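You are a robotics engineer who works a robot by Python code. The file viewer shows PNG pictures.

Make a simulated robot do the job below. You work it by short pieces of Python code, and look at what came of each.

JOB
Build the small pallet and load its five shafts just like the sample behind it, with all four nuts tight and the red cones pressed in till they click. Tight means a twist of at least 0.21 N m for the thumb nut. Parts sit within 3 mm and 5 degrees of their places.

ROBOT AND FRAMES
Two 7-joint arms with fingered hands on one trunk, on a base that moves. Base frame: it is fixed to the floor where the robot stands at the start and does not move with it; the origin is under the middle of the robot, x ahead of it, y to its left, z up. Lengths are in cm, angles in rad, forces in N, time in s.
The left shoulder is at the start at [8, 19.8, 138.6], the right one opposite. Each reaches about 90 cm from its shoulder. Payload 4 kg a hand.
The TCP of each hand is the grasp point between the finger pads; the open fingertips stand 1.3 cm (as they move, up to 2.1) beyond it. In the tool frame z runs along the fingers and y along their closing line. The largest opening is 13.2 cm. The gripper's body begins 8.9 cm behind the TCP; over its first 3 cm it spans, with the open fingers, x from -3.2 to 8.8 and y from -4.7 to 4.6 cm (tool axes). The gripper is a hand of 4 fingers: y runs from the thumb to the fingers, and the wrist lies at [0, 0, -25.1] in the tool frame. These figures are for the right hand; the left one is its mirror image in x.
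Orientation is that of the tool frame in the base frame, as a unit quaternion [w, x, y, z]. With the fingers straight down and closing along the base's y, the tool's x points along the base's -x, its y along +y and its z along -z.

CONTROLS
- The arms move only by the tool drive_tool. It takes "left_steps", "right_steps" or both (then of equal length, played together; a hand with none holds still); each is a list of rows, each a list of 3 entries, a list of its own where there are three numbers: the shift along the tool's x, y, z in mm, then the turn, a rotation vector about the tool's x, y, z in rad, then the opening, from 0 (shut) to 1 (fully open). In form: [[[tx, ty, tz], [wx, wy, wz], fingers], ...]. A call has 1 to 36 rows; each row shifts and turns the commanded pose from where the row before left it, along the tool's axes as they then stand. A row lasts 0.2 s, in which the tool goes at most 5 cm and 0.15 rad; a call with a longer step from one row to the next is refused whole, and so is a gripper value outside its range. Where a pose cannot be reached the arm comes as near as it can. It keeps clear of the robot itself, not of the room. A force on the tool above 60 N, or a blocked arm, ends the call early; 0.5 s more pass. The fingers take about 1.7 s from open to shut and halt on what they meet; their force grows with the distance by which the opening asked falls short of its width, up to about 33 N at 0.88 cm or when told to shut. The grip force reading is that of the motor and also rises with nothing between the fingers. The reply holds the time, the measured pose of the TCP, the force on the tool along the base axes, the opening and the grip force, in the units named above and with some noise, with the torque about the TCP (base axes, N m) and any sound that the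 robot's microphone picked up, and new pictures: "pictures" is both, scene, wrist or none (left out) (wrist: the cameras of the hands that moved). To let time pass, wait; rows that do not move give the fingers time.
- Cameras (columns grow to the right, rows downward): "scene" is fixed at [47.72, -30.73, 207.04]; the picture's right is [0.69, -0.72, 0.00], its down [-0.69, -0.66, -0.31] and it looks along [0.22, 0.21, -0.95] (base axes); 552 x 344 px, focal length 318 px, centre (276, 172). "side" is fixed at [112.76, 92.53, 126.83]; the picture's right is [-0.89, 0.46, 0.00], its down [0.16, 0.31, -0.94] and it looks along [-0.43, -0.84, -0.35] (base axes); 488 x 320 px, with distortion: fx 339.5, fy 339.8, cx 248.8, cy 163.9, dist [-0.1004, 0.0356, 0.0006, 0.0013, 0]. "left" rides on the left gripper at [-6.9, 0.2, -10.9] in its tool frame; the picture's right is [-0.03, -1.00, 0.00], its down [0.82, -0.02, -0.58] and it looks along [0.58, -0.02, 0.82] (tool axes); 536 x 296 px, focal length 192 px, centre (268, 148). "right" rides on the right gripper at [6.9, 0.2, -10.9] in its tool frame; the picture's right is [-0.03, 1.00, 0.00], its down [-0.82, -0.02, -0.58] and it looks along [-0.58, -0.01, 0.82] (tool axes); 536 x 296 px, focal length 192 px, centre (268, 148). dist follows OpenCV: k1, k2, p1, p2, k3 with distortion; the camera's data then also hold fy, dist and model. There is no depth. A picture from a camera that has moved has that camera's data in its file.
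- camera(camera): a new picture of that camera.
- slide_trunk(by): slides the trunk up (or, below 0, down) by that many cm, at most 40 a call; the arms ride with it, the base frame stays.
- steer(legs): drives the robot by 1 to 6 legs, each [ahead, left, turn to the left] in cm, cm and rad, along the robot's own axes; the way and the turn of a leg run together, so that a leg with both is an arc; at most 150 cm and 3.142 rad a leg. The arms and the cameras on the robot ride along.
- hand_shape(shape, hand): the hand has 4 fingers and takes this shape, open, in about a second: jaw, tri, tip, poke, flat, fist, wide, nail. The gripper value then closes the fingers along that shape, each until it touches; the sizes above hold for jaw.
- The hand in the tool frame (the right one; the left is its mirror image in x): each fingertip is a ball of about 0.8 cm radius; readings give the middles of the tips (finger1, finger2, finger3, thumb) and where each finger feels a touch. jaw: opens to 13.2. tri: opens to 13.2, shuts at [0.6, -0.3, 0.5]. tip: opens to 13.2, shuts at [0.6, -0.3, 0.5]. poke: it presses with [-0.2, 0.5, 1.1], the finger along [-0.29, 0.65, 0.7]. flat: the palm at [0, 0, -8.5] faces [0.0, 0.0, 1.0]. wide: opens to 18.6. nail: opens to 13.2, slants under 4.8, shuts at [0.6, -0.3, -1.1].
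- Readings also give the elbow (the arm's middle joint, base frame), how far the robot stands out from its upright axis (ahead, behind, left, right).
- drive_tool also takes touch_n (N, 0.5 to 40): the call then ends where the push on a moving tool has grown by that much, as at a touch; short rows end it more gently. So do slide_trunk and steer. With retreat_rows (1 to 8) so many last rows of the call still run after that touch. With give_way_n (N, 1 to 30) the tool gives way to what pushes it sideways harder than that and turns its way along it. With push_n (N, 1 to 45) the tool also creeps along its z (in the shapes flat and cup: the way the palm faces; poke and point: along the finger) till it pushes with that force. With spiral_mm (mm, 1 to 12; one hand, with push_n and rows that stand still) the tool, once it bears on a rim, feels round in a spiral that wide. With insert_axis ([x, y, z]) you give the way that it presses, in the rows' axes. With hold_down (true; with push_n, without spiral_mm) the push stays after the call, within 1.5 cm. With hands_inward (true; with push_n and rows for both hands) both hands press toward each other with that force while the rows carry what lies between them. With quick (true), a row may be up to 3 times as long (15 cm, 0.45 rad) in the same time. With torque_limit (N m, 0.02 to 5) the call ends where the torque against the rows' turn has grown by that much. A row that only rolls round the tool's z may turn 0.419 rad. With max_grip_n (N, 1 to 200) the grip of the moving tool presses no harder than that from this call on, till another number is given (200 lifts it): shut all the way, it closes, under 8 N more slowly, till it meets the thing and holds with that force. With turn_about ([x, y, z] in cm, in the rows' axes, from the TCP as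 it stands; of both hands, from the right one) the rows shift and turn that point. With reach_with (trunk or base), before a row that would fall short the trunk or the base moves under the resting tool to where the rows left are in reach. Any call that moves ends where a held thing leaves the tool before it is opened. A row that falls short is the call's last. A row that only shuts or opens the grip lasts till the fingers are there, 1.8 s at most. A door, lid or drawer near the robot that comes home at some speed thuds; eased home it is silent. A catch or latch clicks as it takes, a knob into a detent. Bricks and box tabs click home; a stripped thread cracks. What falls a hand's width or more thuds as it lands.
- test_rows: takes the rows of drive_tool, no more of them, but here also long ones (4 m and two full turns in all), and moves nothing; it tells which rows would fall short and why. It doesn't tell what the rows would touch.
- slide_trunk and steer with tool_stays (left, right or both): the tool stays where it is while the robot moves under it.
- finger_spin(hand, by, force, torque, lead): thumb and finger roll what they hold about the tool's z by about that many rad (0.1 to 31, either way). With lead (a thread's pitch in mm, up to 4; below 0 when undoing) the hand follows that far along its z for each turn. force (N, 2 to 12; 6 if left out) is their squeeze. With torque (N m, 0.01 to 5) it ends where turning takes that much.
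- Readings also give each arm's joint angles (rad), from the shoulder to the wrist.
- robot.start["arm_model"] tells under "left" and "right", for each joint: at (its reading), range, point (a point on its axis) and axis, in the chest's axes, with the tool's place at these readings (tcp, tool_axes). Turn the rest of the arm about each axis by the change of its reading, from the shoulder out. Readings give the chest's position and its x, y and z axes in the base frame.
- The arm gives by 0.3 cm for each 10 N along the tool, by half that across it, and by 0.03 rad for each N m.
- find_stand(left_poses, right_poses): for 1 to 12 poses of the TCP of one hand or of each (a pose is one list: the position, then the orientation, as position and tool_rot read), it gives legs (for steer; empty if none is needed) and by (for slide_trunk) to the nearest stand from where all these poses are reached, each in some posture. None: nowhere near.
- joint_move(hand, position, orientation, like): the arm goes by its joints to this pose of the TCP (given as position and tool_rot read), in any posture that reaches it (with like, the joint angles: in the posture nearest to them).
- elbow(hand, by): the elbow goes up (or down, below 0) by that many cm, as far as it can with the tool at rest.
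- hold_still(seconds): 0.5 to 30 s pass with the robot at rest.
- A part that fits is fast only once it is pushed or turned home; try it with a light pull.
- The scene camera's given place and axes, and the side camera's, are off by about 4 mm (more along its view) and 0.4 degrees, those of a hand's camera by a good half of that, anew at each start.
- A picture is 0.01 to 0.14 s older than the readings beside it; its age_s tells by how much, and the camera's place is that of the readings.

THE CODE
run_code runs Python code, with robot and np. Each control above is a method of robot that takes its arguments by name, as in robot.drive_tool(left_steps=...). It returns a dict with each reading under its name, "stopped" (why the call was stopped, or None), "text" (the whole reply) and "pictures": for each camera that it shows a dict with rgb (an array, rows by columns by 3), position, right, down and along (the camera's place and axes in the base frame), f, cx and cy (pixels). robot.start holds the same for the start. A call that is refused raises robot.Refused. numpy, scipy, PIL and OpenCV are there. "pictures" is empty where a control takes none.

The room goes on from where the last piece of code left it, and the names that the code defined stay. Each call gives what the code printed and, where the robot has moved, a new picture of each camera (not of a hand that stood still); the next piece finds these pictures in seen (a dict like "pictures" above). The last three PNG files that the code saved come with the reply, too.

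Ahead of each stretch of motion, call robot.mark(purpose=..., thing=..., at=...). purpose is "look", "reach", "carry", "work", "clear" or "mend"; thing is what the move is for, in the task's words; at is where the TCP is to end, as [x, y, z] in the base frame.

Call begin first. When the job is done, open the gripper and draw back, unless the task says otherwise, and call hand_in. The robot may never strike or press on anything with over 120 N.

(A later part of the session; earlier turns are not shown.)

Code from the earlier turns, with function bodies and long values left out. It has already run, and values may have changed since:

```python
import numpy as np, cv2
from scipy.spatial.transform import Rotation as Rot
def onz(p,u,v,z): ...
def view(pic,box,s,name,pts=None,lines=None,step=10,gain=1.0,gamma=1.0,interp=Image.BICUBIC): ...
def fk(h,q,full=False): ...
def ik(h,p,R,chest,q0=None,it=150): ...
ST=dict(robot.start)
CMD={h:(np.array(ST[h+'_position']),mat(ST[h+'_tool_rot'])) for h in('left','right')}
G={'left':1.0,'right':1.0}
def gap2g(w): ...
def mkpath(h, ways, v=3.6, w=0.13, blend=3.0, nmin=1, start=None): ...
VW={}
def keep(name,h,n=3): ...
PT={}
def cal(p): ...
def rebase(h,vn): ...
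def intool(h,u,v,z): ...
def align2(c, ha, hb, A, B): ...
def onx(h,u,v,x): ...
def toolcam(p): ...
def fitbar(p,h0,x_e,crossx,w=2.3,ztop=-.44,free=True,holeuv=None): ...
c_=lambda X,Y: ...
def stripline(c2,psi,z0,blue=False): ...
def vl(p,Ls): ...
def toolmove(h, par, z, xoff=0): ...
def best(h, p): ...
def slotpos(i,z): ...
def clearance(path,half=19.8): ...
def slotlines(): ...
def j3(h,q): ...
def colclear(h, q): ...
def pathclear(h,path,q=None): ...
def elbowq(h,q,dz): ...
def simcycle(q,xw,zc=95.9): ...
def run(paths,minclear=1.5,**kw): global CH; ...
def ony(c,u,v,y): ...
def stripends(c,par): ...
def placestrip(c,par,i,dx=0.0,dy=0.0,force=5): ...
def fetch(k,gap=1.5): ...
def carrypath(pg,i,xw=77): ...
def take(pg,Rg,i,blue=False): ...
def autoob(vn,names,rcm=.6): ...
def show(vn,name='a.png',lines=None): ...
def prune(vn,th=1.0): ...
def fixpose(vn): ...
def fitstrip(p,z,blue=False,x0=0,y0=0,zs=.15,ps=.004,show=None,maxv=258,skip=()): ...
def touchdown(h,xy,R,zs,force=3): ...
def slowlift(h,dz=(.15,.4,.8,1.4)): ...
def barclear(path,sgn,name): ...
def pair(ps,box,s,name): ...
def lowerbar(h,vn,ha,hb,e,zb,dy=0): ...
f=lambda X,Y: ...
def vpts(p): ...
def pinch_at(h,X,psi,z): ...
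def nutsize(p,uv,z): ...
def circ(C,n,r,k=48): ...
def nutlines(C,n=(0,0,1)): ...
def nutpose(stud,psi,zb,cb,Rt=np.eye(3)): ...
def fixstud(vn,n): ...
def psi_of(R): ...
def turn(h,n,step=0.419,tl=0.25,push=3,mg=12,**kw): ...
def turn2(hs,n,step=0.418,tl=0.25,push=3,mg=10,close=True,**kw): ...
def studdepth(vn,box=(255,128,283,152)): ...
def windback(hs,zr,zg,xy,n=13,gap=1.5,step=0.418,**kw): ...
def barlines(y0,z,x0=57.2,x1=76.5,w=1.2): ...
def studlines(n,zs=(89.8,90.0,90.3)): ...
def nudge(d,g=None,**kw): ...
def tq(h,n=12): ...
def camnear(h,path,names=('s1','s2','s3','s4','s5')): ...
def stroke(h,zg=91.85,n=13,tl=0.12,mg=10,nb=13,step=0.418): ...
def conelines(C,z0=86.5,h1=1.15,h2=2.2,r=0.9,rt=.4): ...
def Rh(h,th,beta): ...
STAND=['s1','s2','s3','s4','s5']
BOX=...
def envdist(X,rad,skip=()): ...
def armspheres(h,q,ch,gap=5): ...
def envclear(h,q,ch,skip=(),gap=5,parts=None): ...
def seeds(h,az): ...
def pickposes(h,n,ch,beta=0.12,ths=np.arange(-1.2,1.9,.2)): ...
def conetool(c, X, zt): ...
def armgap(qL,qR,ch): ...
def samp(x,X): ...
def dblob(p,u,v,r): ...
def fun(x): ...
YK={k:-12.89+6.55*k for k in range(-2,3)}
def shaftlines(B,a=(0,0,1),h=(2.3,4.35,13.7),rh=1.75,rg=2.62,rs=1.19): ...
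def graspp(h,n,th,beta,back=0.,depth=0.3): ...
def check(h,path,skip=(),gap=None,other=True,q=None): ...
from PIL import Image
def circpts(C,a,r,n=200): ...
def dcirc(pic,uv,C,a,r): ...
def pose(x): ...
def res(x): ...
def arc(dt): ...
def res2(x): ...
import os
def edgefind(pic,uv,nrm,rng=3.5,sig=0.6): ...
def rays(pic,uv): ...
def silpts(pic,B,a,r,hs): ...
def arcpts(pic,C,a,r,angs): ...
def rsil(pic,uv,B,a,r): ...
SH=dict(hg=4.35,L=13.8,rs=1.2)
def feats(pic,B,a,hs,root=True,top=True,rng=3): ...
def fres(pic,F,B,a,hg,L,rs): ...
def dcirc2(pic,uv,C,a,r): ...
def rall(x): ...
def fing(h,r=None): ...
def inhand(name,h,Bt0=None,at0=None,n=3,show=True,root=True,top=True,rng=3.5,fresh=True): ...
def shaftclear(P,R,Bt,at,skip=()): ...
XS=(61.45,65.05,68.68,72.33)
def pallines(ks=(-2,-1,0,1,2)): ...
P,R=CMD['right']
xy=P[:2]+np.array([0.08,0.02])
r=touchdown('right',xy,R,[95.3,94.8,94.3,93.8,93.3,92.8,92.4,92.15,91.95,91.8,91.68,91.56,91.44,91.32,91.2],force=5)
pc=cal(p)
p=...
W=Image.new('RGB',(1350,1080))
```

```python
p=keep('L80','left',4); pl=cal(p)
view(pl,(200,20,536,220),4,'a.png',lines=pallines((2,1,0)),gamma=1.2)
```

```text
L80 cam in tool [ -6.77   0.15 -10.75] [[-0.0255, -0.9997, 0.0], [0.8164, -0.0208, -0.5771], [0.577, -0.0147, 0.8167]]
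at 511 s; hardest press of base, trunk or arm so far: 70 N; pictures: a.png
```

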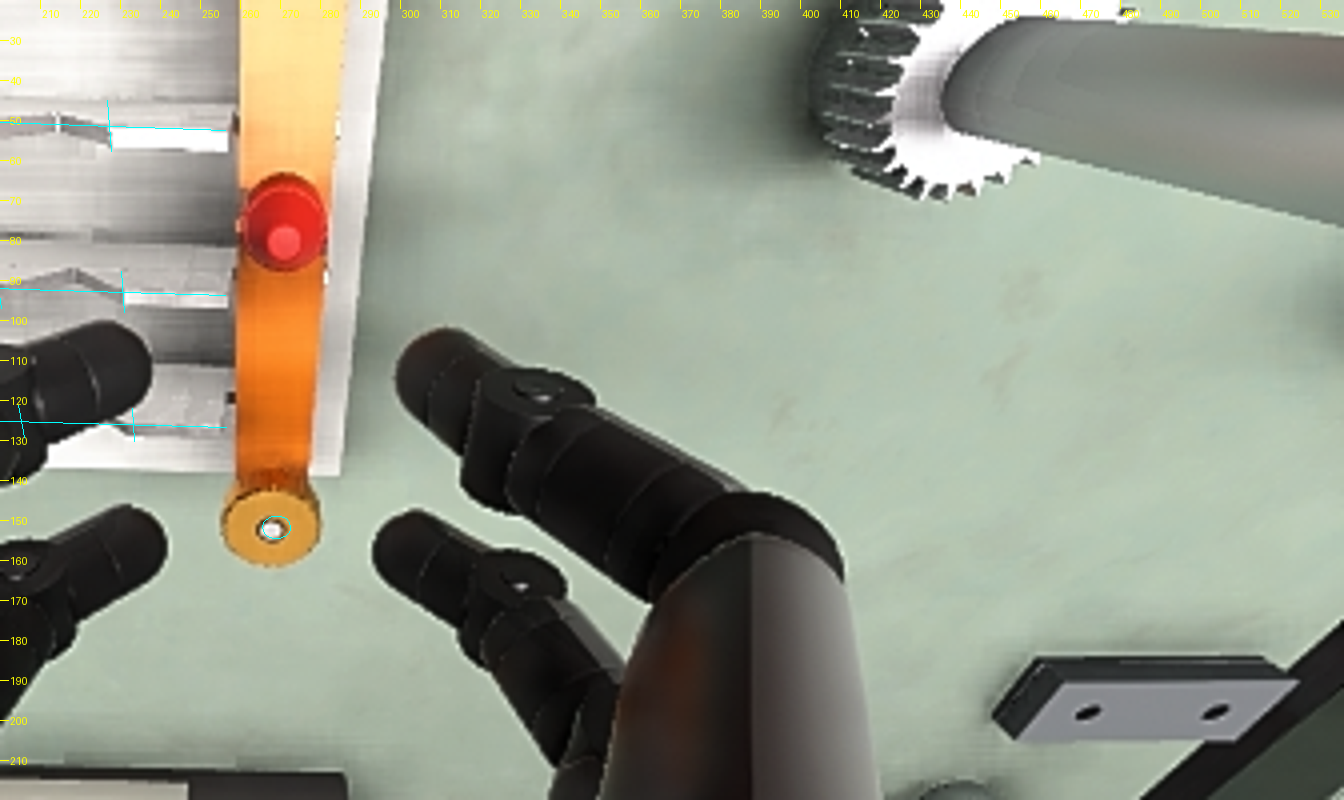

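```python
YK={k:-12.92+6.61*k for k in range(-2,3)}
P,R=CMD['right']; P2=P+np.array([-0.14,-0.07,0.0]); P3=P2+[0,0,-0.16]
r=run({'right':[(P2,R,0.0),(P2,R,0.0),(P3,R,0.0),(P3,R,0.0),(P3,R,0.0)]},check=False,pics=None)
fing('right',r)
p=keep('R66','right',3); pc=cal(p)
view(pc,(118,10,418,296),4,'a.png',lines=shaftlines([59.96,YK[-2],91.24],(1,0,0),h=(2.3,SH['hg'],SH['L']),rs=SH['rs'])+pallines((-1,)),gamma=0.8)
```

```text
right t 511.9 p [ 68.24 -26.08  91.43] dcmd [-0.05 -0.13  0.08] drot(mrad) [ 4.  2. -2.] F [0.1, 2.2, -4.3] T [0.04, -0.09, -0.11] gap 2.2 grip 30.2
{'left_mean force': [0.15, -0.19, -0.14], 'right_mean force': [0.17, 2.07, -5.08], 'right_touch': [[1.8, 1.08, 0.22], [-1.83, 1.19, 0.18], [-1.77, -1.14, 0.19], [1.84, -1.12, 0.18]], "right joints allow a turn about the tool's z of": [5.411, -1.047], 'hardest press of base, trunk or arm so far': '70 N', 'stops so far': 1}
 tips [[1.39, 0.28], [1.37, 0.24], [-1.39, 0.32], [-1.41, 0.35]] touch [[1.08, 0.22], [1.19, 0.18], [-1.14, 0.19], [-1.12, 0.18]] F [0.17, 2.07, -5.08] T [0.04, -0.09, -0.11] grip 30.2 gap 2.2
R66 cam in tool [  6.9    0.18 -10.82] [[-0.0218, 0.9997, -0.0025], [-0.8156, -0.0193, -0.5784], [-0.5782, -0.0106, 0.8158]]
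at 512 s; hardest press of base, trunk or arm so far: 70 N; pictures: scene, side, a.png
```

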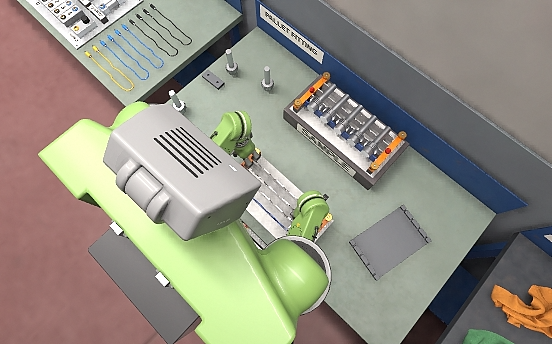

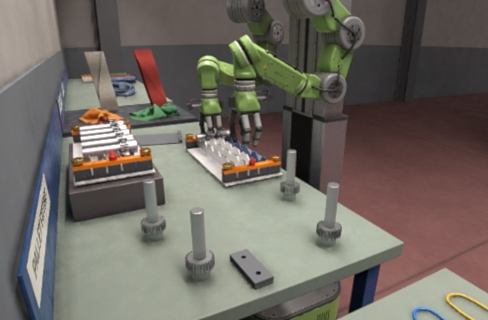

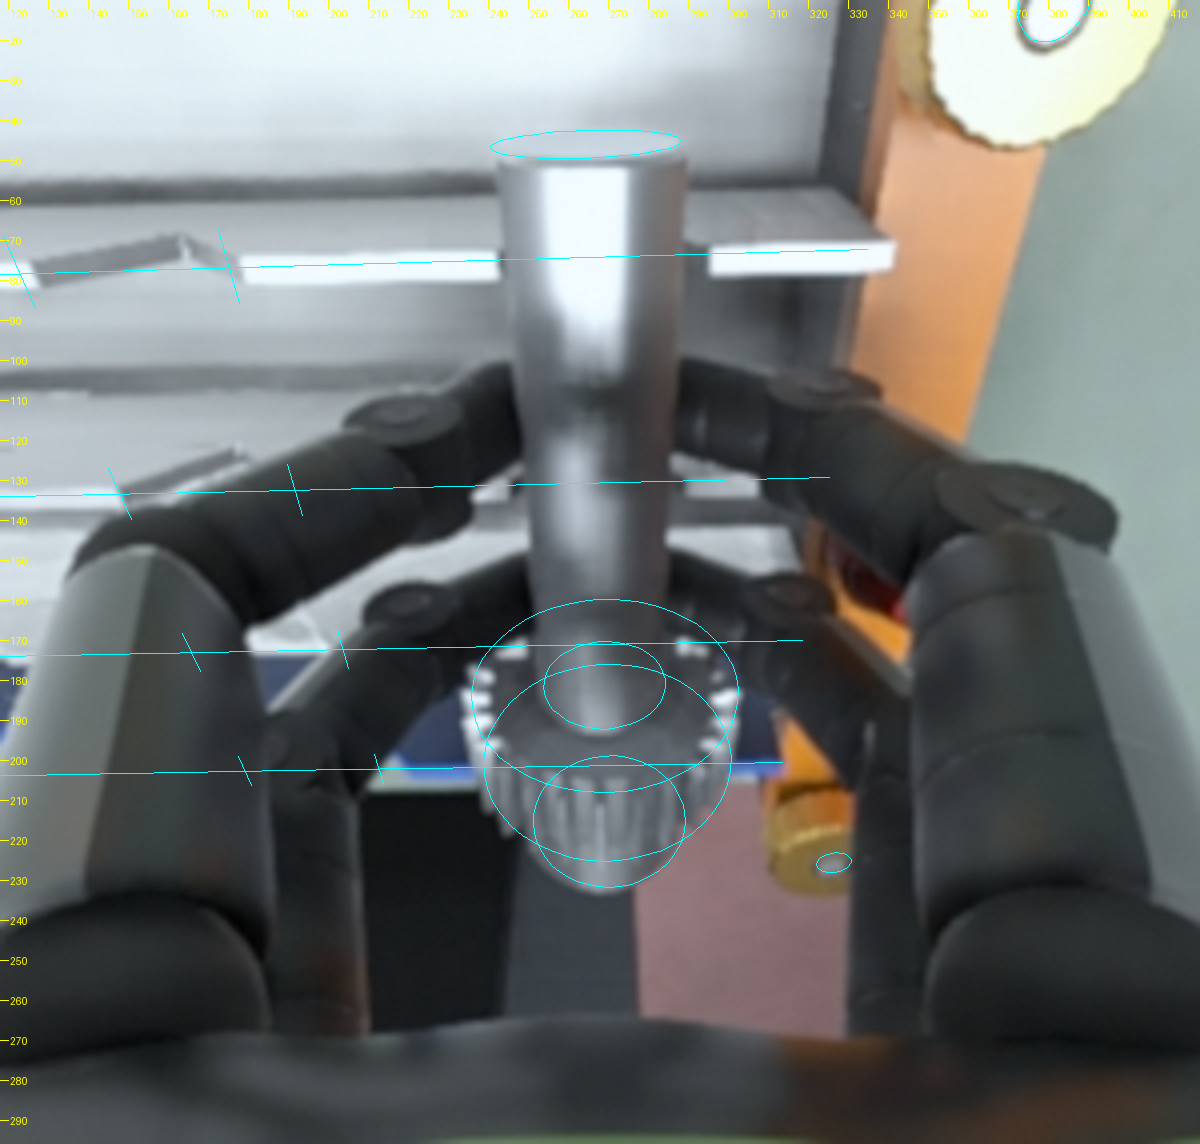

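```python
CH=np.array(ST['chest position']); print(CH)
def scan(h,n,ch,ths,betas=(-0.03,),zg=93.3):
    for th in ths:
        for be in betas:
            R=Rh(h,th,be); P=np.r_[PT[n][:2],zg]-R[:,2]*0.45
            W=P-25.1*R[:,2]-ch-[7.84,19.8*(1 if h=='left' else -1),0]; az=np.arctan2(W[1],W[0]); out=[]
            for q0 in seeds(h,az):
                q,e,pts=ik(h,P,R,ch,q0)
                if e<1e-3 and q[5]>0 and not any(np.abs(q-o).max()<.3 for o in out): out.append(q)
            for q in out[:1]: print(n,'th %.2f be %.2f r %.1f az %.2f'%(th,be,np.hypot(*W[:2]),az),q.round(2),'col %.1f'%colclear(h,q),[('%.1f'%e[0],e[1],e[2]) for e in [envclear(h,q,ch,(n,),4.4,parts=(pp,)) for pp in ('wrist','fore','elbow','hand','finger')]])
scan('left','s4',CH,np.arange(0.3,1.25,.1))
STAND.remove('s4'); scan('left','s3',CH,np.arange(0.6,1.55,.1)); STAND.append('s4')
```

```text
[ 41.69 -13.59 138.55]
s4 th 0.30 be -0.03 r 30.0 az 0.39 [ 0.39 -0.12  0.14  1.24 -0.37  0.4   1.72] col 9.5 [('1.8', 'table', 'wrist'), ('2.7', 'pallet', 'fore'), ('8.6', 'barL', 'elbow'), ('4.1', 'table', 'hand'), ('5.2', 'table', 'finger')]
s4 th 0.40 be -0.03 r 30.0 az 0.30 [ 0.31 -0.15  0.2   1.2   0.17  0.41  1.21] col 9.1 [('1.9', 'table', 'wrist'), ('1.6', 'pallet', 'fore'), ('8.7', 'barL', 'elbow'), ('4.1', 'table', 'hand'), ('5.2', 'table', 'finger')]
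s4 th 0.50 be -0.03 r 30.5 az 0.22 [ 0.22 -0.18  0.31  1.11  0.54  0.52  0.8 ] col 8.3 [('0.7', 'barL', 'wrist'), ('0.5', 'pallet', 'fore'), ('9.0', 'barL', 'elbow'), ('4.1', 'table', 'hand'), ('5.2', 'table', 'finger')]
s4 th 0.60 be -0.03 r 31.4 az 0.14 [ 0.15 -0.18  0.38  1.02  0.75  0.68  0.55] col 8.1 [('-0.3', 'barL', 'wrist'), ('-0.7', 'barL', 'fore'), ('9.1', 'barL', 'elbow'), ('3.8', 'sample', 'hand'), ('5.2', 'table', 'finger')]
s4 th 0.70 be -0.03 r 32.7 az 0.08 [ 0.08 -0.14  0.4   0.95  0.86  0.84  0.38] col 8.4 [('0.0', 'barL', 'wrist'), ('-1.6', 'barL', 'fore'), ('9.1', 'barL', 'elbow'), ('2.8', 'sample', 'hand'), ('5.2', 'table', 'finger')]
s4 th 0.80 be -0.03 r 34.4 az 0.02 [ 0.02 -0.08  0.4   0.88  0.92  1.01  0.26] col 9.2 [('1.5', 'barL', 'wrist'), ('-0.9', 'barL', 'fore'), ('9.3', 'barL', 'elbow'), ('1.9', 'sample', 'hand'), ('5.2', 'table', 'finger')]
s4 th 0.90 be -0.03 r 36.3 az -0.03 [-0.03 -0.01  0.38  0.8   0.94  1.17  0.17] col 10.3 [('1.8', 'table', 'wrist'), ('0.2', 'barL', 'fore'), ('9.8', 'barL', 'elbow'), ('0.9', 'sample', 'hand'), ('5.2', 'table', 'finger')]
s4 th 1.00 be -0.03 r 38.5 az -0.07 [-0.07  0.09  0.34  0.72  0.95  1.33  0.11] col 11.8 [('1.8', 'sample', 'wrist'), ('0.8', 'barL', 'fore'), ('10.5', 'coneL', 'elbow'), ('-0.6', 'sample', 'hand'), ('5.2', 'table', 'finger')]
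s4 th 1.10 be -0.03 r 40.8 az -0.09 [-0.09  0.22  0.29  0.61  0.94  1.48  0.07] col 13.7 [('-0.4', 'sample', 'wrist'), ('2.3', 'barL', 'fore'), ('11.0', 'coneL', 'elbow'), ('-2.1', 'sample', 'hand'), ('5.2', 'table', 'finger')]
s4 th 1.20 be -0.03 r 43.2 az -0.11 [-0.11  0.39  0.19  0.47  0.93  1.63  0.06] col 16.3 [('-2.7', 'sample', 'wrist'), ('2.8', 'sample', 'fore'), ('12.6', 'coneL', 'elbow'), ('-2.9', 'sample', 'hand'), ('5.2', 'table', 'finger')]
s3 th 0.60 be -0.03 r 33.8 az 0.68 [ 0.68  0.02  0.1   1.13 -0.34  0.42  1.69] col 11.1 [('1.8', 'table', 'wrist'), ('-1.9', 's2', 'fore'), ('8.4', 'barL', 'elbow'), ('1.6', 'holder', 'hand'), ('1.5', 'holder', 'finger')]
s3 th 0.70 be -0.03 r 33.8 az 0.61 [ 0.61 -0.01  0.16  1.09  0.15  0.42  1.22] col 11.0 [('1.9', 'table', 'wrist'), ('-0.6', 's2', 'fore'), ('8.5', 'barL', 'elbow'), ('2.3', 'holder', 'hand'), ('1.5', 'holder', 'finger')]
s3 th 0.80 be -0.03 r 34.2 az 0.53 [ 0.53 -0.03  0.26  1.    0.51  0.53  0.84] col 10.8 [('1.9', 'table', 'wrist'), ('0.7', 's2', 'fore'), ('8.9', 'barL', 'elbow'), ('3.0', 'holder', 'hand'), ('1.5', 'holder', 'finger')]
s3 th 0.90 be -0.03 r 35.1 az 0.46 [ 0.46 -0.03  0.32  0.91  0.71  0.67  0.59] col 11.0 [('1.9', 'table', 'wrist'), ('2.1', 's2', 'fore'), ('9.3', 's2', 'elbow'), ('3.7', 'holder', 'hand'), ('1.6', 'holder', 'finger')]
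s3 th 1.00 be -0.03 r 36.4 az 0.40 [0.4  0.01 0.34 0.84 0.82 0.83 0.43] col 11.8 [('1.8', 'table', 'wrist'), ('3.7', 's2', 'fore'), ('8.8', 's2', 'elbow'), ('4.1', 'table', 'hand'), ('1.6', 'holder', 'finger')]
s3 th 1.10 be -0.03 r 38.0 az 0.35 [0.35 0.08 0.33 0.76 0.87 0.99 0.32] col 12.9 [('1.9', 'table', 'wrist'), ('4.6', 's2', 'fore'), ('8.5', 's2', 'elbow'), ('4.1', 'table', 'hand'), ('1.6', 'holder', 'finger')]
s3 th 1.20 be -0.03 r 39.9 az 0.30 [0.3  0.17 0.29 0.67 0.9  1.15 0.24] col 14.4 [('1.8', 'table', 'wrist'), ('5.1', 'table', 'fore'), ('8.5', 's2', 'elbow'), ('4.1', 'table', 'hand'), ('1.6', 'holder', 'finger')]
s3 th 1.30 be -0.03 r 42.0 az 0.27 [0.27 0.3  0.23 0.56 0.9  1.31 0.19] col 16.4 [('1.9', 'table', 'wrist'), ('5.4', 'table', 'fore'), ('9.2', 's2', 'elbow'), ('4.1', 'table', 'hand'), ('1.9', 'holder', 'finger')]
s3 th 1.40 be -0.03 r 44.2 az 0.24 [0.24 0.49 0.11 0.4  0.89 1.48 0.19] col 19.3 [('1.6', 'sample', 'wrist'), ('4.5', 'sample', 'fore'), ('11.3', 's2', 'elbow'), ('4.1', 'table', 'hand'), ('2.2', 'holder', 'finger')]
at 512 s; hardest press of base, trunk or arm so far: 70 N; pictures: none, as the robot has not moved
```

```python
def resample(Ps,Rs,Gs,v=3.6,w=0.13,ease=True):
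    ds=np.array([max(np.linalg.norm(Ps[i+1]-Ps[i])/v,np.linalg.norm(Rot.from_matrix(Rs[i].T@Rs[i+1]).as_rotvec())/w) for i in range(len(Ps)-1)])
    S=np.r_[0,np.cumsum(ds)]; n=int(np.ceil(S[-1]+ (2 if ease else 0)))
    wv=np.ones(n); 
    if ease and n>4: wv[[0,-1]]=0.33; wv[[1,-2]]=0.7
    T=np.cumsum(wv)/wv.sum()*S[-1]; out=[]
    for t in T:
        i=min(np.searchsorted(S,t-1e-9),len(S)-1); out.append((Ps[i],Rs[i],Gs[i]))
    out[-1]=(Ps[-1],Rs[-1],Gs[-1]); return out
def jpath(h,q1,P1,R1,g1,bump=(0,0,0),q0=None,start=None,v=3.6,w=0.13,sk=None,N=600):
    q0=np.array(ST[h+'_joint angles']) if q0 is None else q0; P0,R0=CMD[h] if start is None else start
    f=lambda q:(lambda o:(o[0]+CH,o[1]))(fk(h,q,True))
    (Pa,Ra),(Pb,Rb)=f(q0),f(q1); ea=Rot.from_matrix(Ra.T@R0).as_rotvec(); eb=Rot.from_matrix(Rb.T@R1).as_rotvec()
    Ps=[];Rs=[];Gs=[]
    for t in np.linspace(0,1,N):
        tt=t if sk is None else t**np.array(sk)
        P,R=f(q0+(q1-q0)*tt); Ps.append(P+(P0-Pa)*(1-t)+(P1-Pb)*t+np.array(bump)*np.sin(np.pi*t)); Rs.append(R@Rot.from_rotvec(ea*(1-t)+eb*t).as_matrix()); Gs.append(G[h]+(g1-G[h])*min(1,2*t))
    return resample(Ps,Rs,Gs,v,w)
BE=-0.03
Pg,Rg=graspp('left','s4',0.36,BE,depth=0.0)
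Pp=Pg-Rg[:,2]*3.6+[0,0,2.5]
q1,e,_=ik('left',Pp,Rg,CH,np.array([0.35,-0.13,0.17,1.22,-0.1,0.4,1.45])); print(q1,e)
pathL=jpath('left',q1,Pp,Rg,gap2g(4.6),bump=(2,-2,6))
o=check('left',pathL,skip=())
```

```text
[ 0.34 -0.3   0.23  1.4   0.01  0.31  1.41] 4.117817026300662e-05
0 [69.8  6.5 98. ] [-0.03 -0.95  1.05  1.95  1.85  2.8   0.36] e0.000 col 2.3 env 4.4 coneL finger arms 20.8
1 [70.2  8.8 98. ] [-0.03 -0.95  1.06  1.92  1.78  2.77  0.37] e0.000 col 2.3 env 4.0 coneL finger arms 21.0
2 [70.7 11.9 98.2] [-0.03 -0.94  1.07  1.89  1.69  2.72  0.38] e0.000 col 2.2 env 4.6 coneL finger arms 21.0
3 [71.  14.9 98.7] [-0.03 -0.93  1.08  1.86  1.61  2.66  0.39] e0.000 col 2.2 env 4.9 s2 finger arms 21.1
4 [71.3 17.9 99.7] [-0.02 -0.91  1.08  1.83  1.52  2.6   0.41] e0.000 col 2.1 env 4.2 s2 finger arms 21.1
5 [ 71.6  20.6 101. ] [-0.02 -0.89  1.08  1.8   1.44  2.54  0.42] e0.000 col 2.0 env 5.2 s2 finger arms 21.2
6 [ 71.8  23.2 102.6] [-0.01 -0.87  1.07  1.78  1.36  2.47  0.44] e0.000 col 1.9 env 5.0 s2 finger arms 21.3
7 [ 72.1  25.5 104.4] [-0.01 -0.85  1.05  1.76  1.29  2.39  0.46] e0.000 col 1.8 env 5.8 s2 finger arms 21.5
8 [ 72.4  27.5 106.4] [ 0.   -0.83  1.04  1.74  1.23  2.3   0.48] e0.000 col 1.7 env 7.2 s2 finger arms 21.6
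9 [ 72.9  29.2 108.5] [ 0.01 -0.8   1.02  1.72  1.17  2.21  0.51] e0.000 col 1.6 env 8.8 s2 finger arms 21.8
10 [ 73.5  30.6 110.8] [ 0.02 -0.78  1.    1.71  1.12  2.11  0.54] e0.000 col 1.5 env 10.5 s2 finger arms 22.1
11 [ 74.2  31.5 113. ] [ 0.03 -0.76  0.98  1.69  1.07  2.    0.57] e0.000 col 1.3 env 12.4 s2 finger arms 22.4
12 [ 75.2  32.2 115.1] [ 0.04 -0.74  0.96  1.67  1.03  1.89  0.61] e0.000 col 1.1 env 14.0 barL fore arms 22.7
13 [ 76.4  32.5 117.1] [ 0.05 -0.73  0.94  1.65  0.98  1.78  0.65] e0.000 col 0.9 env 13.5 barL fore arms 23.1
14 [ 77.8  32.5 118.7] [ 0.06 -0.71  0.92  1.63  0.94  1.67  0.69] e0.000 col 0.7 env 13.1 barL fore arms 23.5
15 [ 79.4  32.1 120.1] [ 0.08 -0.7   0.9   1.6   0.89  1.56  0.74] e0.000 col 0.5 env 12.6 barL fore arms 23.9
16 [ 81.1  31.6 121. ] [ 0.09 -0.69  0.88  1.58  0.85  1.45  0.78] e0.000 col 0.3 env 12.1 barL fore arms 24.2
17 [ 83.1  30.8 121.4] [ 0.11 -0.68  0.86  1.55  0.79  1.33  0.83] e0.000 col 0.4 env 11.5 barL fore arms 24.7
18 [ 85.   29.9 121.4] [ 0.12 -0.66  0.84  1.52  0.74  1.23  0.87] e0.000 col 0.7 env 11.0 barL fore arms 25.0
19 [ 87.1  28.9 120.7] [ 0.14 -0.65  0.82  1.49  0.69  1.12  0.92] e0.000 col 1.0 env 10.4 barL fore arms 25.1
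20 [ 89.1  27.9 119.5] [ 0.16 -0.63  0.8   1.46  0.63  1.02  0.97] e0.000 col 1.2 env 9.6 coneL fore arms 25.2
21 [ 91.   26.9 117.8] [ 0.18 -0.62  0.77  1.42  0.56  0.92  1.03] e0.000 col 1.5 env 8.6 barL wrist arms 25.4
22 [ 92.9  25.9 115.5] [ 0.2  -0.6   0.75  1.39  0.49  0.82  1.08] e0.000 col 1.9 env 7.3 barL wrist arms 25.5
23 [ 94.4  25.1 112.8] [ 0.23 -0.58  0.72  1.35  0.41  0.74  1.13] e0.000 col 2.2 env 6.1 barL wrist arms 25.5
24 [ 95.8  24.4 109.7] [ 0.25 -0.56  0.69  1.31  0.33  0.65  1.19] e0.000 col 2.5 env 5.0 barL wrist arms 25.6
25 [ 96.8  24.  106.3] [ 0.27 -0.53  0.66  1.27  0.24  0.57  1.25] e0.000 col 2.9 env 4.1 barL wrist arms 25.6
26 [ 97.5  23.7 102.7] [ 0.29 -0.51  0.63  1.23  0.15  0.5   1.3 ] e0.000 col 3.3 env 3.3 pallet wrist arms 25.7
27 [97.8 23.6 99.2] [ 0.32 -0.49  0.61  1.19  0.07  0.44  1.36] e0.000 col 3.7 env 2.6 pallet wrist arms 25.9
28 [97.9 23.6 96.8] [ 0.33 -0.47  0.59  1.16  0.01  0.4   1.39] e0.000 col 3.9 env 2.3 pallet wrist arms 26.0
29 [97.9 23.7 95.7] [ 0.34 -0.46  0.58  1.15 -0.02  0.38  1.41] e0.000 col 4.1 env 2.2 pallet wrist arms 26.0
every row is in reach
at 512 s; hardest press of base, trunk or arm so far: 70 N; pictures: scene, side
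```

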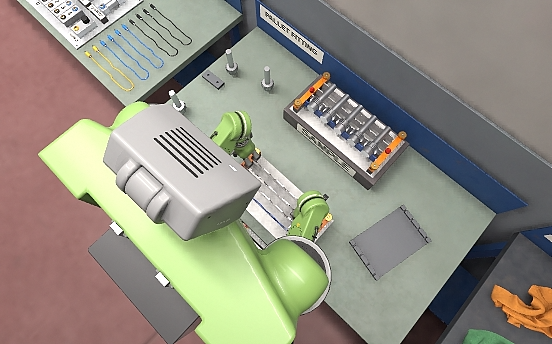

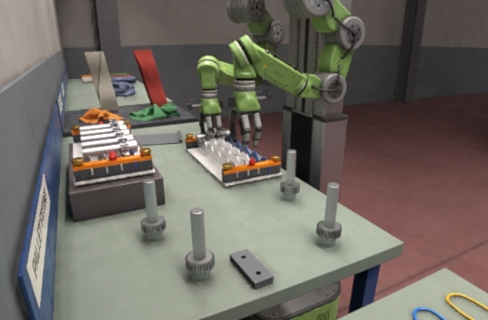

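```python
import time
def bestpick(h,n,ch,ths,skip=(),be=-0.03,zg=93.3):
    out=[]
    for th in ths:
        R=Rh(h,th,be); P=np.r_[PT[n][:2],zg]-R[:,2]*0.45
        W=P-25.1*R[:,2]-ch-[7.84,19.8,0]; az=np.arctan2(W[1],W[0]); r=np.hypot(*W[:2])
        if th-az<0.15 or th-az>1.5 or r<22 or np.linalg.norm(W)>67: continue
        b=th-az
        q,e,pts=ik(h,P,R,ch,np.array([az,-0.1,0.4,0.9,min(0.9,1.8*b),0.4+0.7*b,max(0.1,1.3-1.6*b)]))
        if e>1e-3 or q[5]<0: continue
        ec=envclear(h,q,ch,(n,)+skip,4.4,parts=('wrist','fore','elbow','hand')); cc=colclear(h,q)
        # ignore the table under the wrist
        ec2=envclear(h,q,ch,(n,'table')+skip,4.4,parts=('wrist','fore','elbow','hand'))
        out.append((round(min(ec2[0],cc-3,6),1),round(th,2),round(r),round(az,2),round(q[5],2),ec2[1:],round(ec[0],1),round(cc,1)))
    return max(out) if out else None
t0=time.time()
for cx in (18,24,30):
    for cy in (-13.5,-5):
        for cz in (138.6,130):
            ch=np.array([cx,cy,cz]); print(ch)
            for n,skip in (('s2',()),('s1',('s2',)),('s4',('s1','s2')),('s3',('s1','s2','s4'))):
                print('   ',n,bestpick('left',n,ch,np.arange(0.3,1.6,.1),skip))
print(time.time()-t0)
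```

```text
[ 18.  -13.5 138.6]
    s2 (np.float64(0.2), np.float64(0.9), 22, np.float64(-0.2), np.float64(1.36), ('pallet', 'hand'), np.float64(0.2), np.float64(4.8))
    s1 (6, np.float64(1.2), 36, np.float64(0.4), np.float64(1.03), ('pallet', 'fore'), np.float64(1.8), np.float64(11.6))
    s4 None
    s3 None
[ 18.  -13.5 130. ]
    s2 (np.float64(0.2), np.float64(0.9), 22, np.float64(-0.2), np.float64(1.31), ('pallet', 'hand'), np.float64(0.2), np.float64(4.8))
    s1 (np.float64(5.1), np.float64(1.3), 38, np.float64(0.36), np.float64(1.12), ('pallet', 'fore'), np.float64(1.8), np.float64(9.4))
    s4 None
    s3 None
[ 18.   -5.  138.6]
    s2 (np.float64(0.9), np.float64(0.8), 23, np.float64(-0.51), np.float64(1.6), ('pallet', 'hand'), np.float64(0.9), np.float64(8.7))
    s1 (6, np.float64(1.2), 34, np.float64(0.17), np.float64(1.28), ('pallet', 'wrist'), np.float64(1.8), np.float64(9.4))
    s4 None
    s3 None
[ 18  -5 130]
    s2 (np.float64(0.9), np.float64(0.8), 23, np.float64(-0.51), np.float64(1.57), ('pallet', 'hand'), np.float64(0.9), np.float64(8.7))
    s1 (np.float64(5.3), np.float64(1.4), 38, np.float64(0.11), np.float64(1.54), ('pallet', 'wrist'), np.float64(1.8), np.float64(9.0))
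    s4 (np.float64(4.8), np.float64(0.3), 52, np.float64(0.05), np.float64(0.55), ('pallet', 'wrist'), np.float64(1.9), np.float64(20.9))
    s3 (np.float64(2.3), np.float64(0.7), 53, np.float64(0.2), np.float64(0.79), ('holder', 'hand'), np.float64(1.9), np.float64(23.7))
[ 24.  -13.5 138.6]
    s2 None
    s1 (np.float64(5.4), np.float64(1.3), 33, np.float64(0.42), np.float64(1.11), ('pallet', 'fore'), np.float64(1.8), np.float64(9.1))
    s4 None
    s3 None
[ 24.  -13.5 130. ]
    s2 None
    s1 (np.float64(3.3), np.float64(1.4), 35, np.float64(0.38), np.float64(1.21), ('pallet', 'fore'), np.float64(1.8), np.float64(7.1))
    s4 (np.float64(1.9), np.float64(0.4), 47, np.float64(0.19), np.float64(0.39), ('pallet', 'fore'), np.float64(1.9), np.float64(16.1))
    s3 (np.float64(3.7), np.float64(0.9), 52, np.float64(0.31), np.float64(0.82), ('holder', 'hand'), np.float64(1.9), np.float64(21.7))
[ 24.   -5.  138.6]
    s2 None
    s1 (np.float64(5.3), np.float64(1.4), 33, np.float64(0.13), np.float64(1.55), ('pallet', 'wrist'), np.float64(1.8), np.float64(8.4))
    s4 None
    s3 (np.float64(1.1), np.float64(0.5), 45, np.float64(0.34), np.float64(0.78), ('holder', 'hand'), np.float64(1.1), np.float64(21.4))
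[ 24  -5 130]
    s2 None
    s1 (np.float64(3.7), np.float64(1.5), 35, np.float64(0.11), np.float64(1.66), ('pallet', 'wrist'), np.float64(1.8), np.float64(6.7))
    s4 (np.float64(4.8), np.float64(0.3), 46, np.float64(0.06), np.float64(0.39), ('pallet', 'wrist'), np.float64(1.9), np.float64(14.0))
    s3 (np.float64(4.4), np.float64(1.0), 52, np.float64(0.11), np.float64(1.13), ('holder', 'hand'), np.float64(1.9), np.float64(21.0))
[ 30.  -13.5 138.6]
    s2 None
    s1 (np.float64(3.9), np.float64(1.5), 31, np.float64(0.41), np.float64(1.34), ('pallet', 'fore'), np.float64(1.8), np.float64(8.2))
    s4 (np.float64(2.5), np.float64(0.4), 41, np.float64(0.22), np.float64(0.6), ('barL', 'wrist'), np.float64(1.9), np.float64(15.8))
    s3 (np.float64(3.0), np.float64(0.8), 45, np.float64(0.4), np.float64(0.84), ('holder', 'hand'), np.float64(1.9), np.float64(20.5))
[ 30.  -13.5 130. ]
    s2 None
    s1 (np.float64(2.1), np.float64(1.5), 31, np.float64(0.41), np.float64(1.29), ('pallet', 'fore'), np.float64(1.8), np.float64(5.1))
    s4 (np.float64(1.0), np.float64(0.4), 41, np.float64(0.22), np.float64(0.31), ('pallet', 'fore'), np.float64(1.0), np.float64(10.9))
    s3 (np.float64(5.0), np.float64(1.2), 51, np.float64(0.23), np.float64(1.2), ('pallet', 'fore'), np.float64(1.8), np.float64(20.9))
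[ 30.   -5.  138.6]
    s2 None
    s1 (np.float64(3.3), np.float64(1.5), 29, np.float64(0.14), np.float64(1.66), ('pallet', 'wrist'), np.float64(1.8), np.float64(6.3))
    s4 (np.float64(4.8), np.float64(0.3), 40, np.float64(0.07), np.float64(0.59), ('pallet', 'wrist'), np.float64(1.9), np.float64(13.5))
    s3 (np.float64(3.7), np.float64(0.9), 44, np.float64(0.16), np.float64(1.05), ('holder', 'hand'), np.float64(1.9), np.float64(18.5))
[ 30  -5 130]
    s2 None
    s1 (np.float64(0.4), np.float64(1.5), 29, np.float64(0.14), np.float64(1.63), ('pallet', 'fore'), np.float64(1.8), np.float64(3.4))
    s4 (np.float64(4.7), np.float64(0.3), 40, np.float64(0.07), np.float64(0.34), ('pallet', 'fore'), np.float64(1.9), np.float64(8.8))
    s3 (np.float64(5.5), np.float64(1.2), 50, np.float64(0.07), np.float64(1.38), ('sample', 'wrist'), np.float64(1.8), np.float64(18.5))
8.071115255355835
at 512 s; hardest press of base, trunk or arm so far: 70 N; pictures: none, as the robot has not moved
```

```python
P,R=CMD['right']
robot.mark(purpose='clear',thing='shaft',at=[69.5,-31.3,100.5])
g=gap2g(3.15)
rel=[(P,R,gap2g(2.3)),(P,R,gap2g(2.7)),(P,R,g),(P+[0,0,0.3],R,g),(P+[0,0,1.2],R,g)]
G['right']=g
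up=mkpath('right',[(P+[0,0,5.5],R,g),(np.array([69.5,-31.3,100.5]),R,g)],v=2.6,blend=2.5,start=(P+[0,0,1.2],R))
G['right']=0.0
path=rel+up; print(pathclear('right',path))
r=run({'right':path},pics=None)
p=keep('R67','right',4); pc=cal(p)
view(pc,(68,10,368,220),4,'a.png',lines=shaftlines([59.96,YK[-2],91.24],(1,0,0),h=(2.3,SH['hg'],SH['L']),rs=SH['rs'])+pallines((-1,)),gamma=0.9)
```

```text
(np.float64(3.4), 10, np.float64(0.0001), array([-0.1 , -1.15,  1.32,  1.85,  1.99,  2.71, -2.62]), np.float64(112.4))
right t 515.4 p [ 69.27 -31.49 100.25] dcmd [-0.23 -0.19 -0.25] drot(mrad) [ 2. -2.  2.] F [0.5, -0.4, -0.1] T [0.01, 0.02, 0.0] gap 3.21 grip 0.0
{"right joints allow a turn about the tool's z of": [5.76, -0.349], 'hardest press of base, trunk or arm so far': '70 N', 'stops so far': 1}
R67 cam in tool [  7.     0.09 -11.11] [[-0.0273, 0.9996, -0.0011], [-0.8164, -0.0229, -0.577], [-0.5768, -0.0148, 0.8168]]
at 515 s; hardest press of base, trunk or arm so far: 70 N; pictures: scene, right, side, a.png
```

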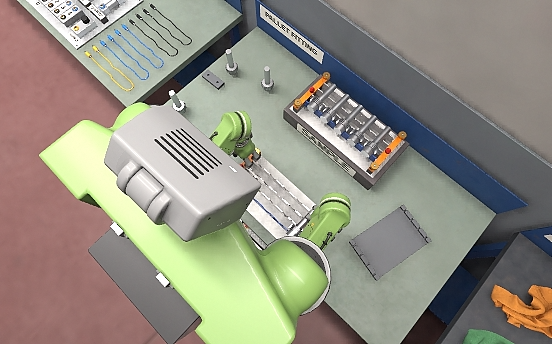

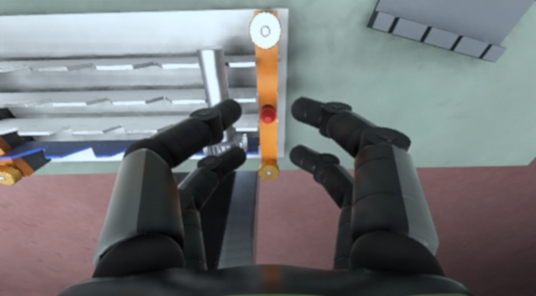

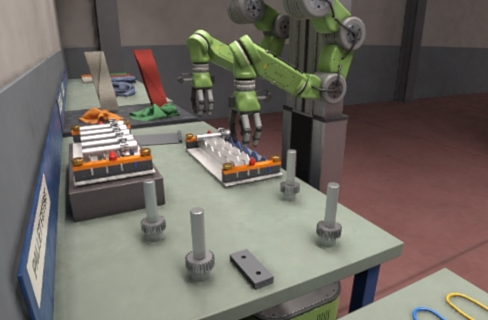

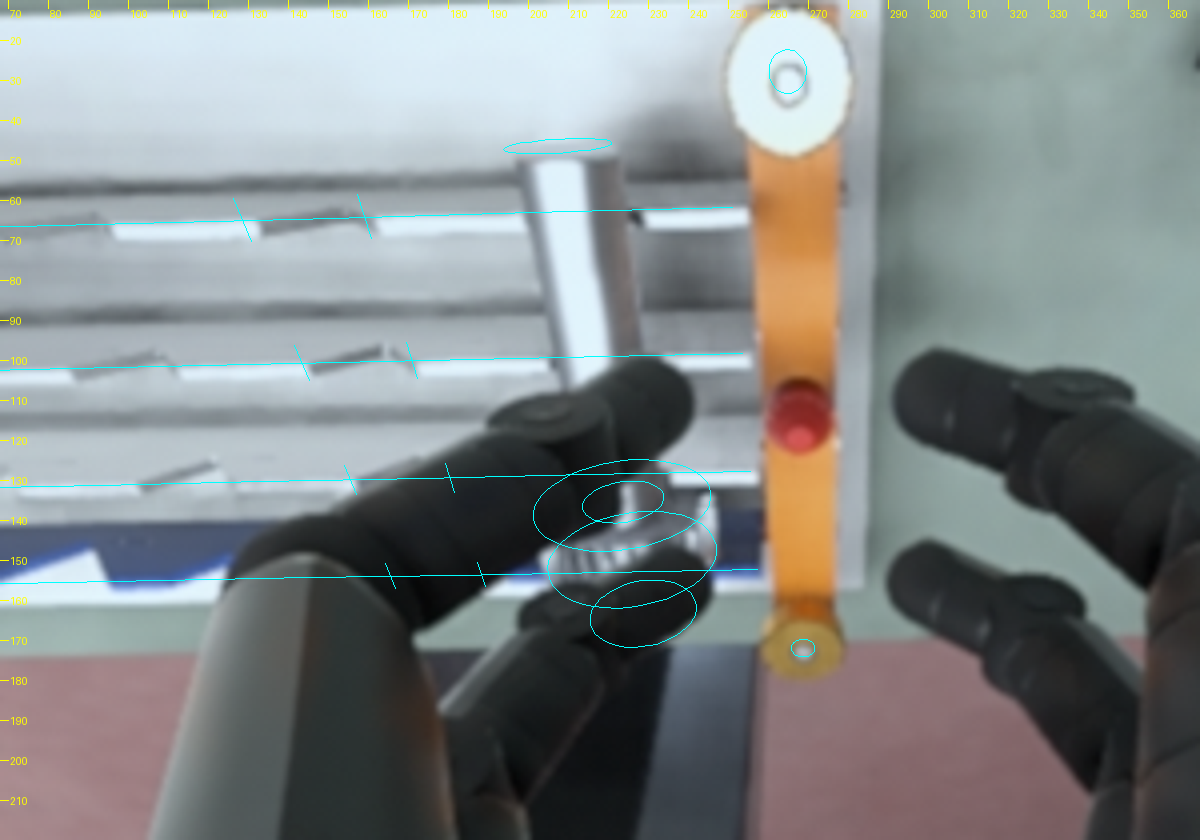

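```python
BOX['k-2']=((59.9,-28.8,85),(73.8,-23.4,92.5)); BOX['g-2']=((62.2,-28.8,85),(64.3,-23.4,93.9))
for ch in ([31,-6,138.6],[31,-10,138.6],[28,-8,136]):
    ch=np.array(ch,float); print(ch)
    scan('left','s4',ch,np.arange(0.2,0.65,.1))
    STAND.remove('s4'); scan('left','s3',ch,np.arange(0.8,1.35,.1)); STAND.append('s4')
```

```text
[ 31.   -6.  138.6]
s4 th 0.20 be -0.03 r 38.3 az 0.16 [ 0.17  0.2   0.07  0.94 -0.03  0.46  1.37] col 14.4 [('1.8', 'table', 'wrist'), ('-1.3', 's2', 'fore'), ('10.2', 's2', 'elbow'), ('4.1', 'table', 'hand'), ('5.2', 'table', 'finger')]
s4 th 0.30 be -0.03 r 38.7 az 0.10 [0.1  0.18 0.14 0.87 0.34 0.53 1.  ] col 13.9 [('1.9', 'table', 'wrist'), ('0.0', 's2', 'fore'), ('10.2', 's2', 'elbow'), ('4.1', 'table', 'hand'), ('5.2', 'table', 'finger')]
s4 th 0.40 be -0.03 r 39.4 az 0.04 [0.04 0.19 0.19 0.79 0.57 0.65 0.74] col 13.7 [('1.9', 'table', 'wrist'), ('1.5', 's2', 'fore'), ('10.1', 's2', 'elbow'), ('4.1', 'table', 'hand'), ('5.2', 'table', 'finger')]
s4 th 0.50 be -0.03 r 40.5 az -0.02 [-0.02  0.23  0.21  0.69  0.7   0.8   0.57] col 14.2 [('0.7', 'barL', 'wrist'), ('1.7', 'pallet', 'fore'), ('9.9', 's2', 'elbow'), ('4.1', 'table', 'hand'), ('5.2', 'table', 'finger')]
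s4 th 0.60 be -0.03 r 41.9 az -0.07 [-0.07  0.31  0.19  0.6   0.77  0.96  0.45] col 15.2 [('-0.3', 'barL', 'wrist'), ('0.5', 'barL', 'fore'), ('9.9', 's2', 'elbow'), ('3.8', 'sample', 'hand'), ('5.2', 'table', 'finger')]
s3 th 0.80 be -0.03 r 41.4 az 0.24 [0.24 0.28 0.19 0.64 0.71 0.85 0.55] col 16.0 [('1.9', 'table', 'wrist'), ('-3.1', 's2', 'fore'), ('8.2', 's2', 'elbow'), ('3.0', 'holder', 'hand'), ('1.5', 'holder', 'finger')]
s3 th 0.90 be -0.03 r 42.9 az 0.19 [0.19 0.38 0.15 0.54 0.76 1.01 0.45] col 17.5 [('1.9', 'table', 'wrist'), ('-0.8', 's2', 'fore'), ('7.9', 's2', 'elbow'), ('3.7', 'holder', 'hand'), ('1.6', 'holder', 'finger')]
s3 th 1.00 be -0.03 r 44.7 az 0.15 [0.15 0.56 0.04 0.39 0.77 1.19 0.42] col 20.0 [('1.9', 'table', 'wrist'), ('1.9', 's2', 'fore'), ('8.7', 's2', 'elbow'), ('4.1', 'table', 'hand'), ('1.6', 'holder', 'finger')]
[ 31.  -10.  138.6]
s4 th 0.20 be -0.03 r 39.2 az 0.26 [ 0.27  0.25  0.03  0.91 -0.29  0.48  1.6 ] col 15.5 [('1.8', 'table', 'wrist'), ('-0.0', 's2', 'fore'), ('11.0', 's2', 'elbow'), ('4.1', 'table', 'hand'), ('5.2', 'table', 'finger')]
s4 th 0.30 be -0.03 r 39.2 az 0.20 [0.2  0.23 0.08 0.88 0.12 0.49 1.22] col 15.1 [('1.9', 'table', 'wrist'), ('1.5', 's2', 'fore'), ('11.2', 's2', 'elbow'), ('4.1', 'table', 'hand'), ('5.2', 'table', 'finger')]
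s4 th 0.40 be -0.03 r 39.7 az 0.14 [0.14 0.22 0.14 0.8  0.42 0.58 0.9 ] col 14.7 [('1.9', 'table', 'wrist'), ('2.7', 'pallet', 'fore'), ('11.2', 's2', 'elbow'), ('4.1', 'table', 'hand'), ('5.2', 'table', 'finger')]
s4 th 0.50 be -0.03 r 40.6 az 0.08 [0.08 0.25 0.18 0.72 0.61 0.71 0.68] col 14.9 [('0.7', 'barL', 'wrist'), ('1.3', 'pallet', 'fore'), ('11.2', 's2', 'elbow'), ('4.1', 'table', 'hand'), ('5.2', 'table', 'finger')]
s4 th 0.60 be -0.03 r 41.8 az 0.02 [0.02 0.31 0.18 0.62 0.71 0.87 0.54] col 15.6 [('-0.3', 'barL', 'wrist'), ('0.2', 'barL', 'fore'), ('11.2', 's2', 'elbow'), ('3.8', 'sample', 'hand'), ('5.2', 'table', 'finger')]
s3 th 0.80 be -0.03 r 42.5 az 0.33 [0.33 0.37 0.12 0.61 0.6  0.79 0.67] col 17.5 [('1.9', 'table', 'wrist'), ('-1.9', 's2', 'fore'), ('8.8', 's2', 'elbow'), ('3.0', 'holder', 'hand'), ('1.5', 'holder', 'finger')]
s3 th 0.90 be -0.03 r 43.8 az 0.28 [0.28 0.47 0.08 0.49 0.67 0.95 0.56] col 19.0 [('1.9', 'table', 'wrist'), ('0.4', 's2', 'fore'), ('8.8', 's2', 'elbow'), ('3.7', 'holder', 'hand'), ('1.6', 'holder', 'finger')]
s3 th 1.00 be -0.03 r 45.5 az 0.24 [ 0.24  0.78 -0.21  0.33  0.65  1.17  0.55] col 23.2 [('1.9', 'table', 'wrist'), ('3.8', 's2', 'fore'), ('10.7', 's2', 'elbow'), ('4.1', 'table', 'hand'), ('1.6', 'holder', 'finger')]
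[ 28.  -8. 136.]
s4 th 0.20 be -0.03 r 41.7 az 0.20 [ 0.2   0.3   0.01  0.95 -0.1   0.39  1.48] col 16.3 [('1.9', 'table', 'wrist'), ('-0.7', 's2', 'fore'), ('10.4', 's2', 'elbow'), ('4.1', 'table', 'hand'), ('5.2', 'table', 'finger')]
s4 th 0.30 be -0.03 r 41.9 az 0.14 [0.14 0.27 0.1  0.88 0.33 0.44 1.04] col 15.6 [('1.9', 'table', 'wrist'), ('0.7', 's2', 'fore'), ('10.5', 's2', 'elbow'), ('4.1', 'table', 'hand'), ('5.2', 'table', 'finger')]
s4 th 0.40 be -0.03 r 42.5 az 0.08 [0.08 0.27 0.18 0.78 0.59 0.57 0.75] col 15.2 [('1.9', 'table', 'wrist'), ('2.1', 's2', 'fore'), ('10.4', 's2', 'elbow'), ('4.1', 'table', 'hand'), ('5.2', 'table', 'finger')]
s4 th 0.50 be -0.03 r 43.5 az 0.03 [0.03 0.3  0.21 0.68 0.72 0.72 0.56] col 15.6 [('0.7', 'barL', 'wrist'), ('1.3', 'pallet', 'fore'), ('10.2', 's2', 'elbow'), ('4.1', 'table', 'hand'), ('5.2', 'table', 'finger')]
s4 th 0.60 be -0.03 r 44.8 az -0.02 [-0.02  0.38  0.19  0.58  0.79  0.88  0.45] col 16.6 [('-0.3', 'barL', 'wrist'), ('0.2', 'barL', 'fore'), ('10.2', 's2', 'elbow'), ('3.8', 'sample', 'hand'), ('5.2', 'table', 'finger')]
s3 th 0.80 be -0.03 r 44.8 az 0.27 [0.27 0.39 0.17 0.6  0.73 0.79 0.54] col 17.8 [('1.9', 'table', 'wrist'), ('-3.1', 's2', 'fore'), ('8.0', 's2', 'elbow'), ('3.0', 'holder', 'hand'), ('1.5', 'holder', 'finger')]
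s3 th 0.90 be -0.03 r 46.2 az 0.22 [0.22 0.5  0.12 0.48 0.77 0.96 0.45] col 19.4 [('1.9', 'table', 'wrist'), ('-0.7', 's2', 'fore'), ('7.8', 's2', 'elbow'), ('3.7', 'holder', 'hand'), ('1.6', 'holder', 'finger')]
at 515 s; hardest press of base, trunk or arm so far: 70 N; pictures: none, as the robot has not moved
```

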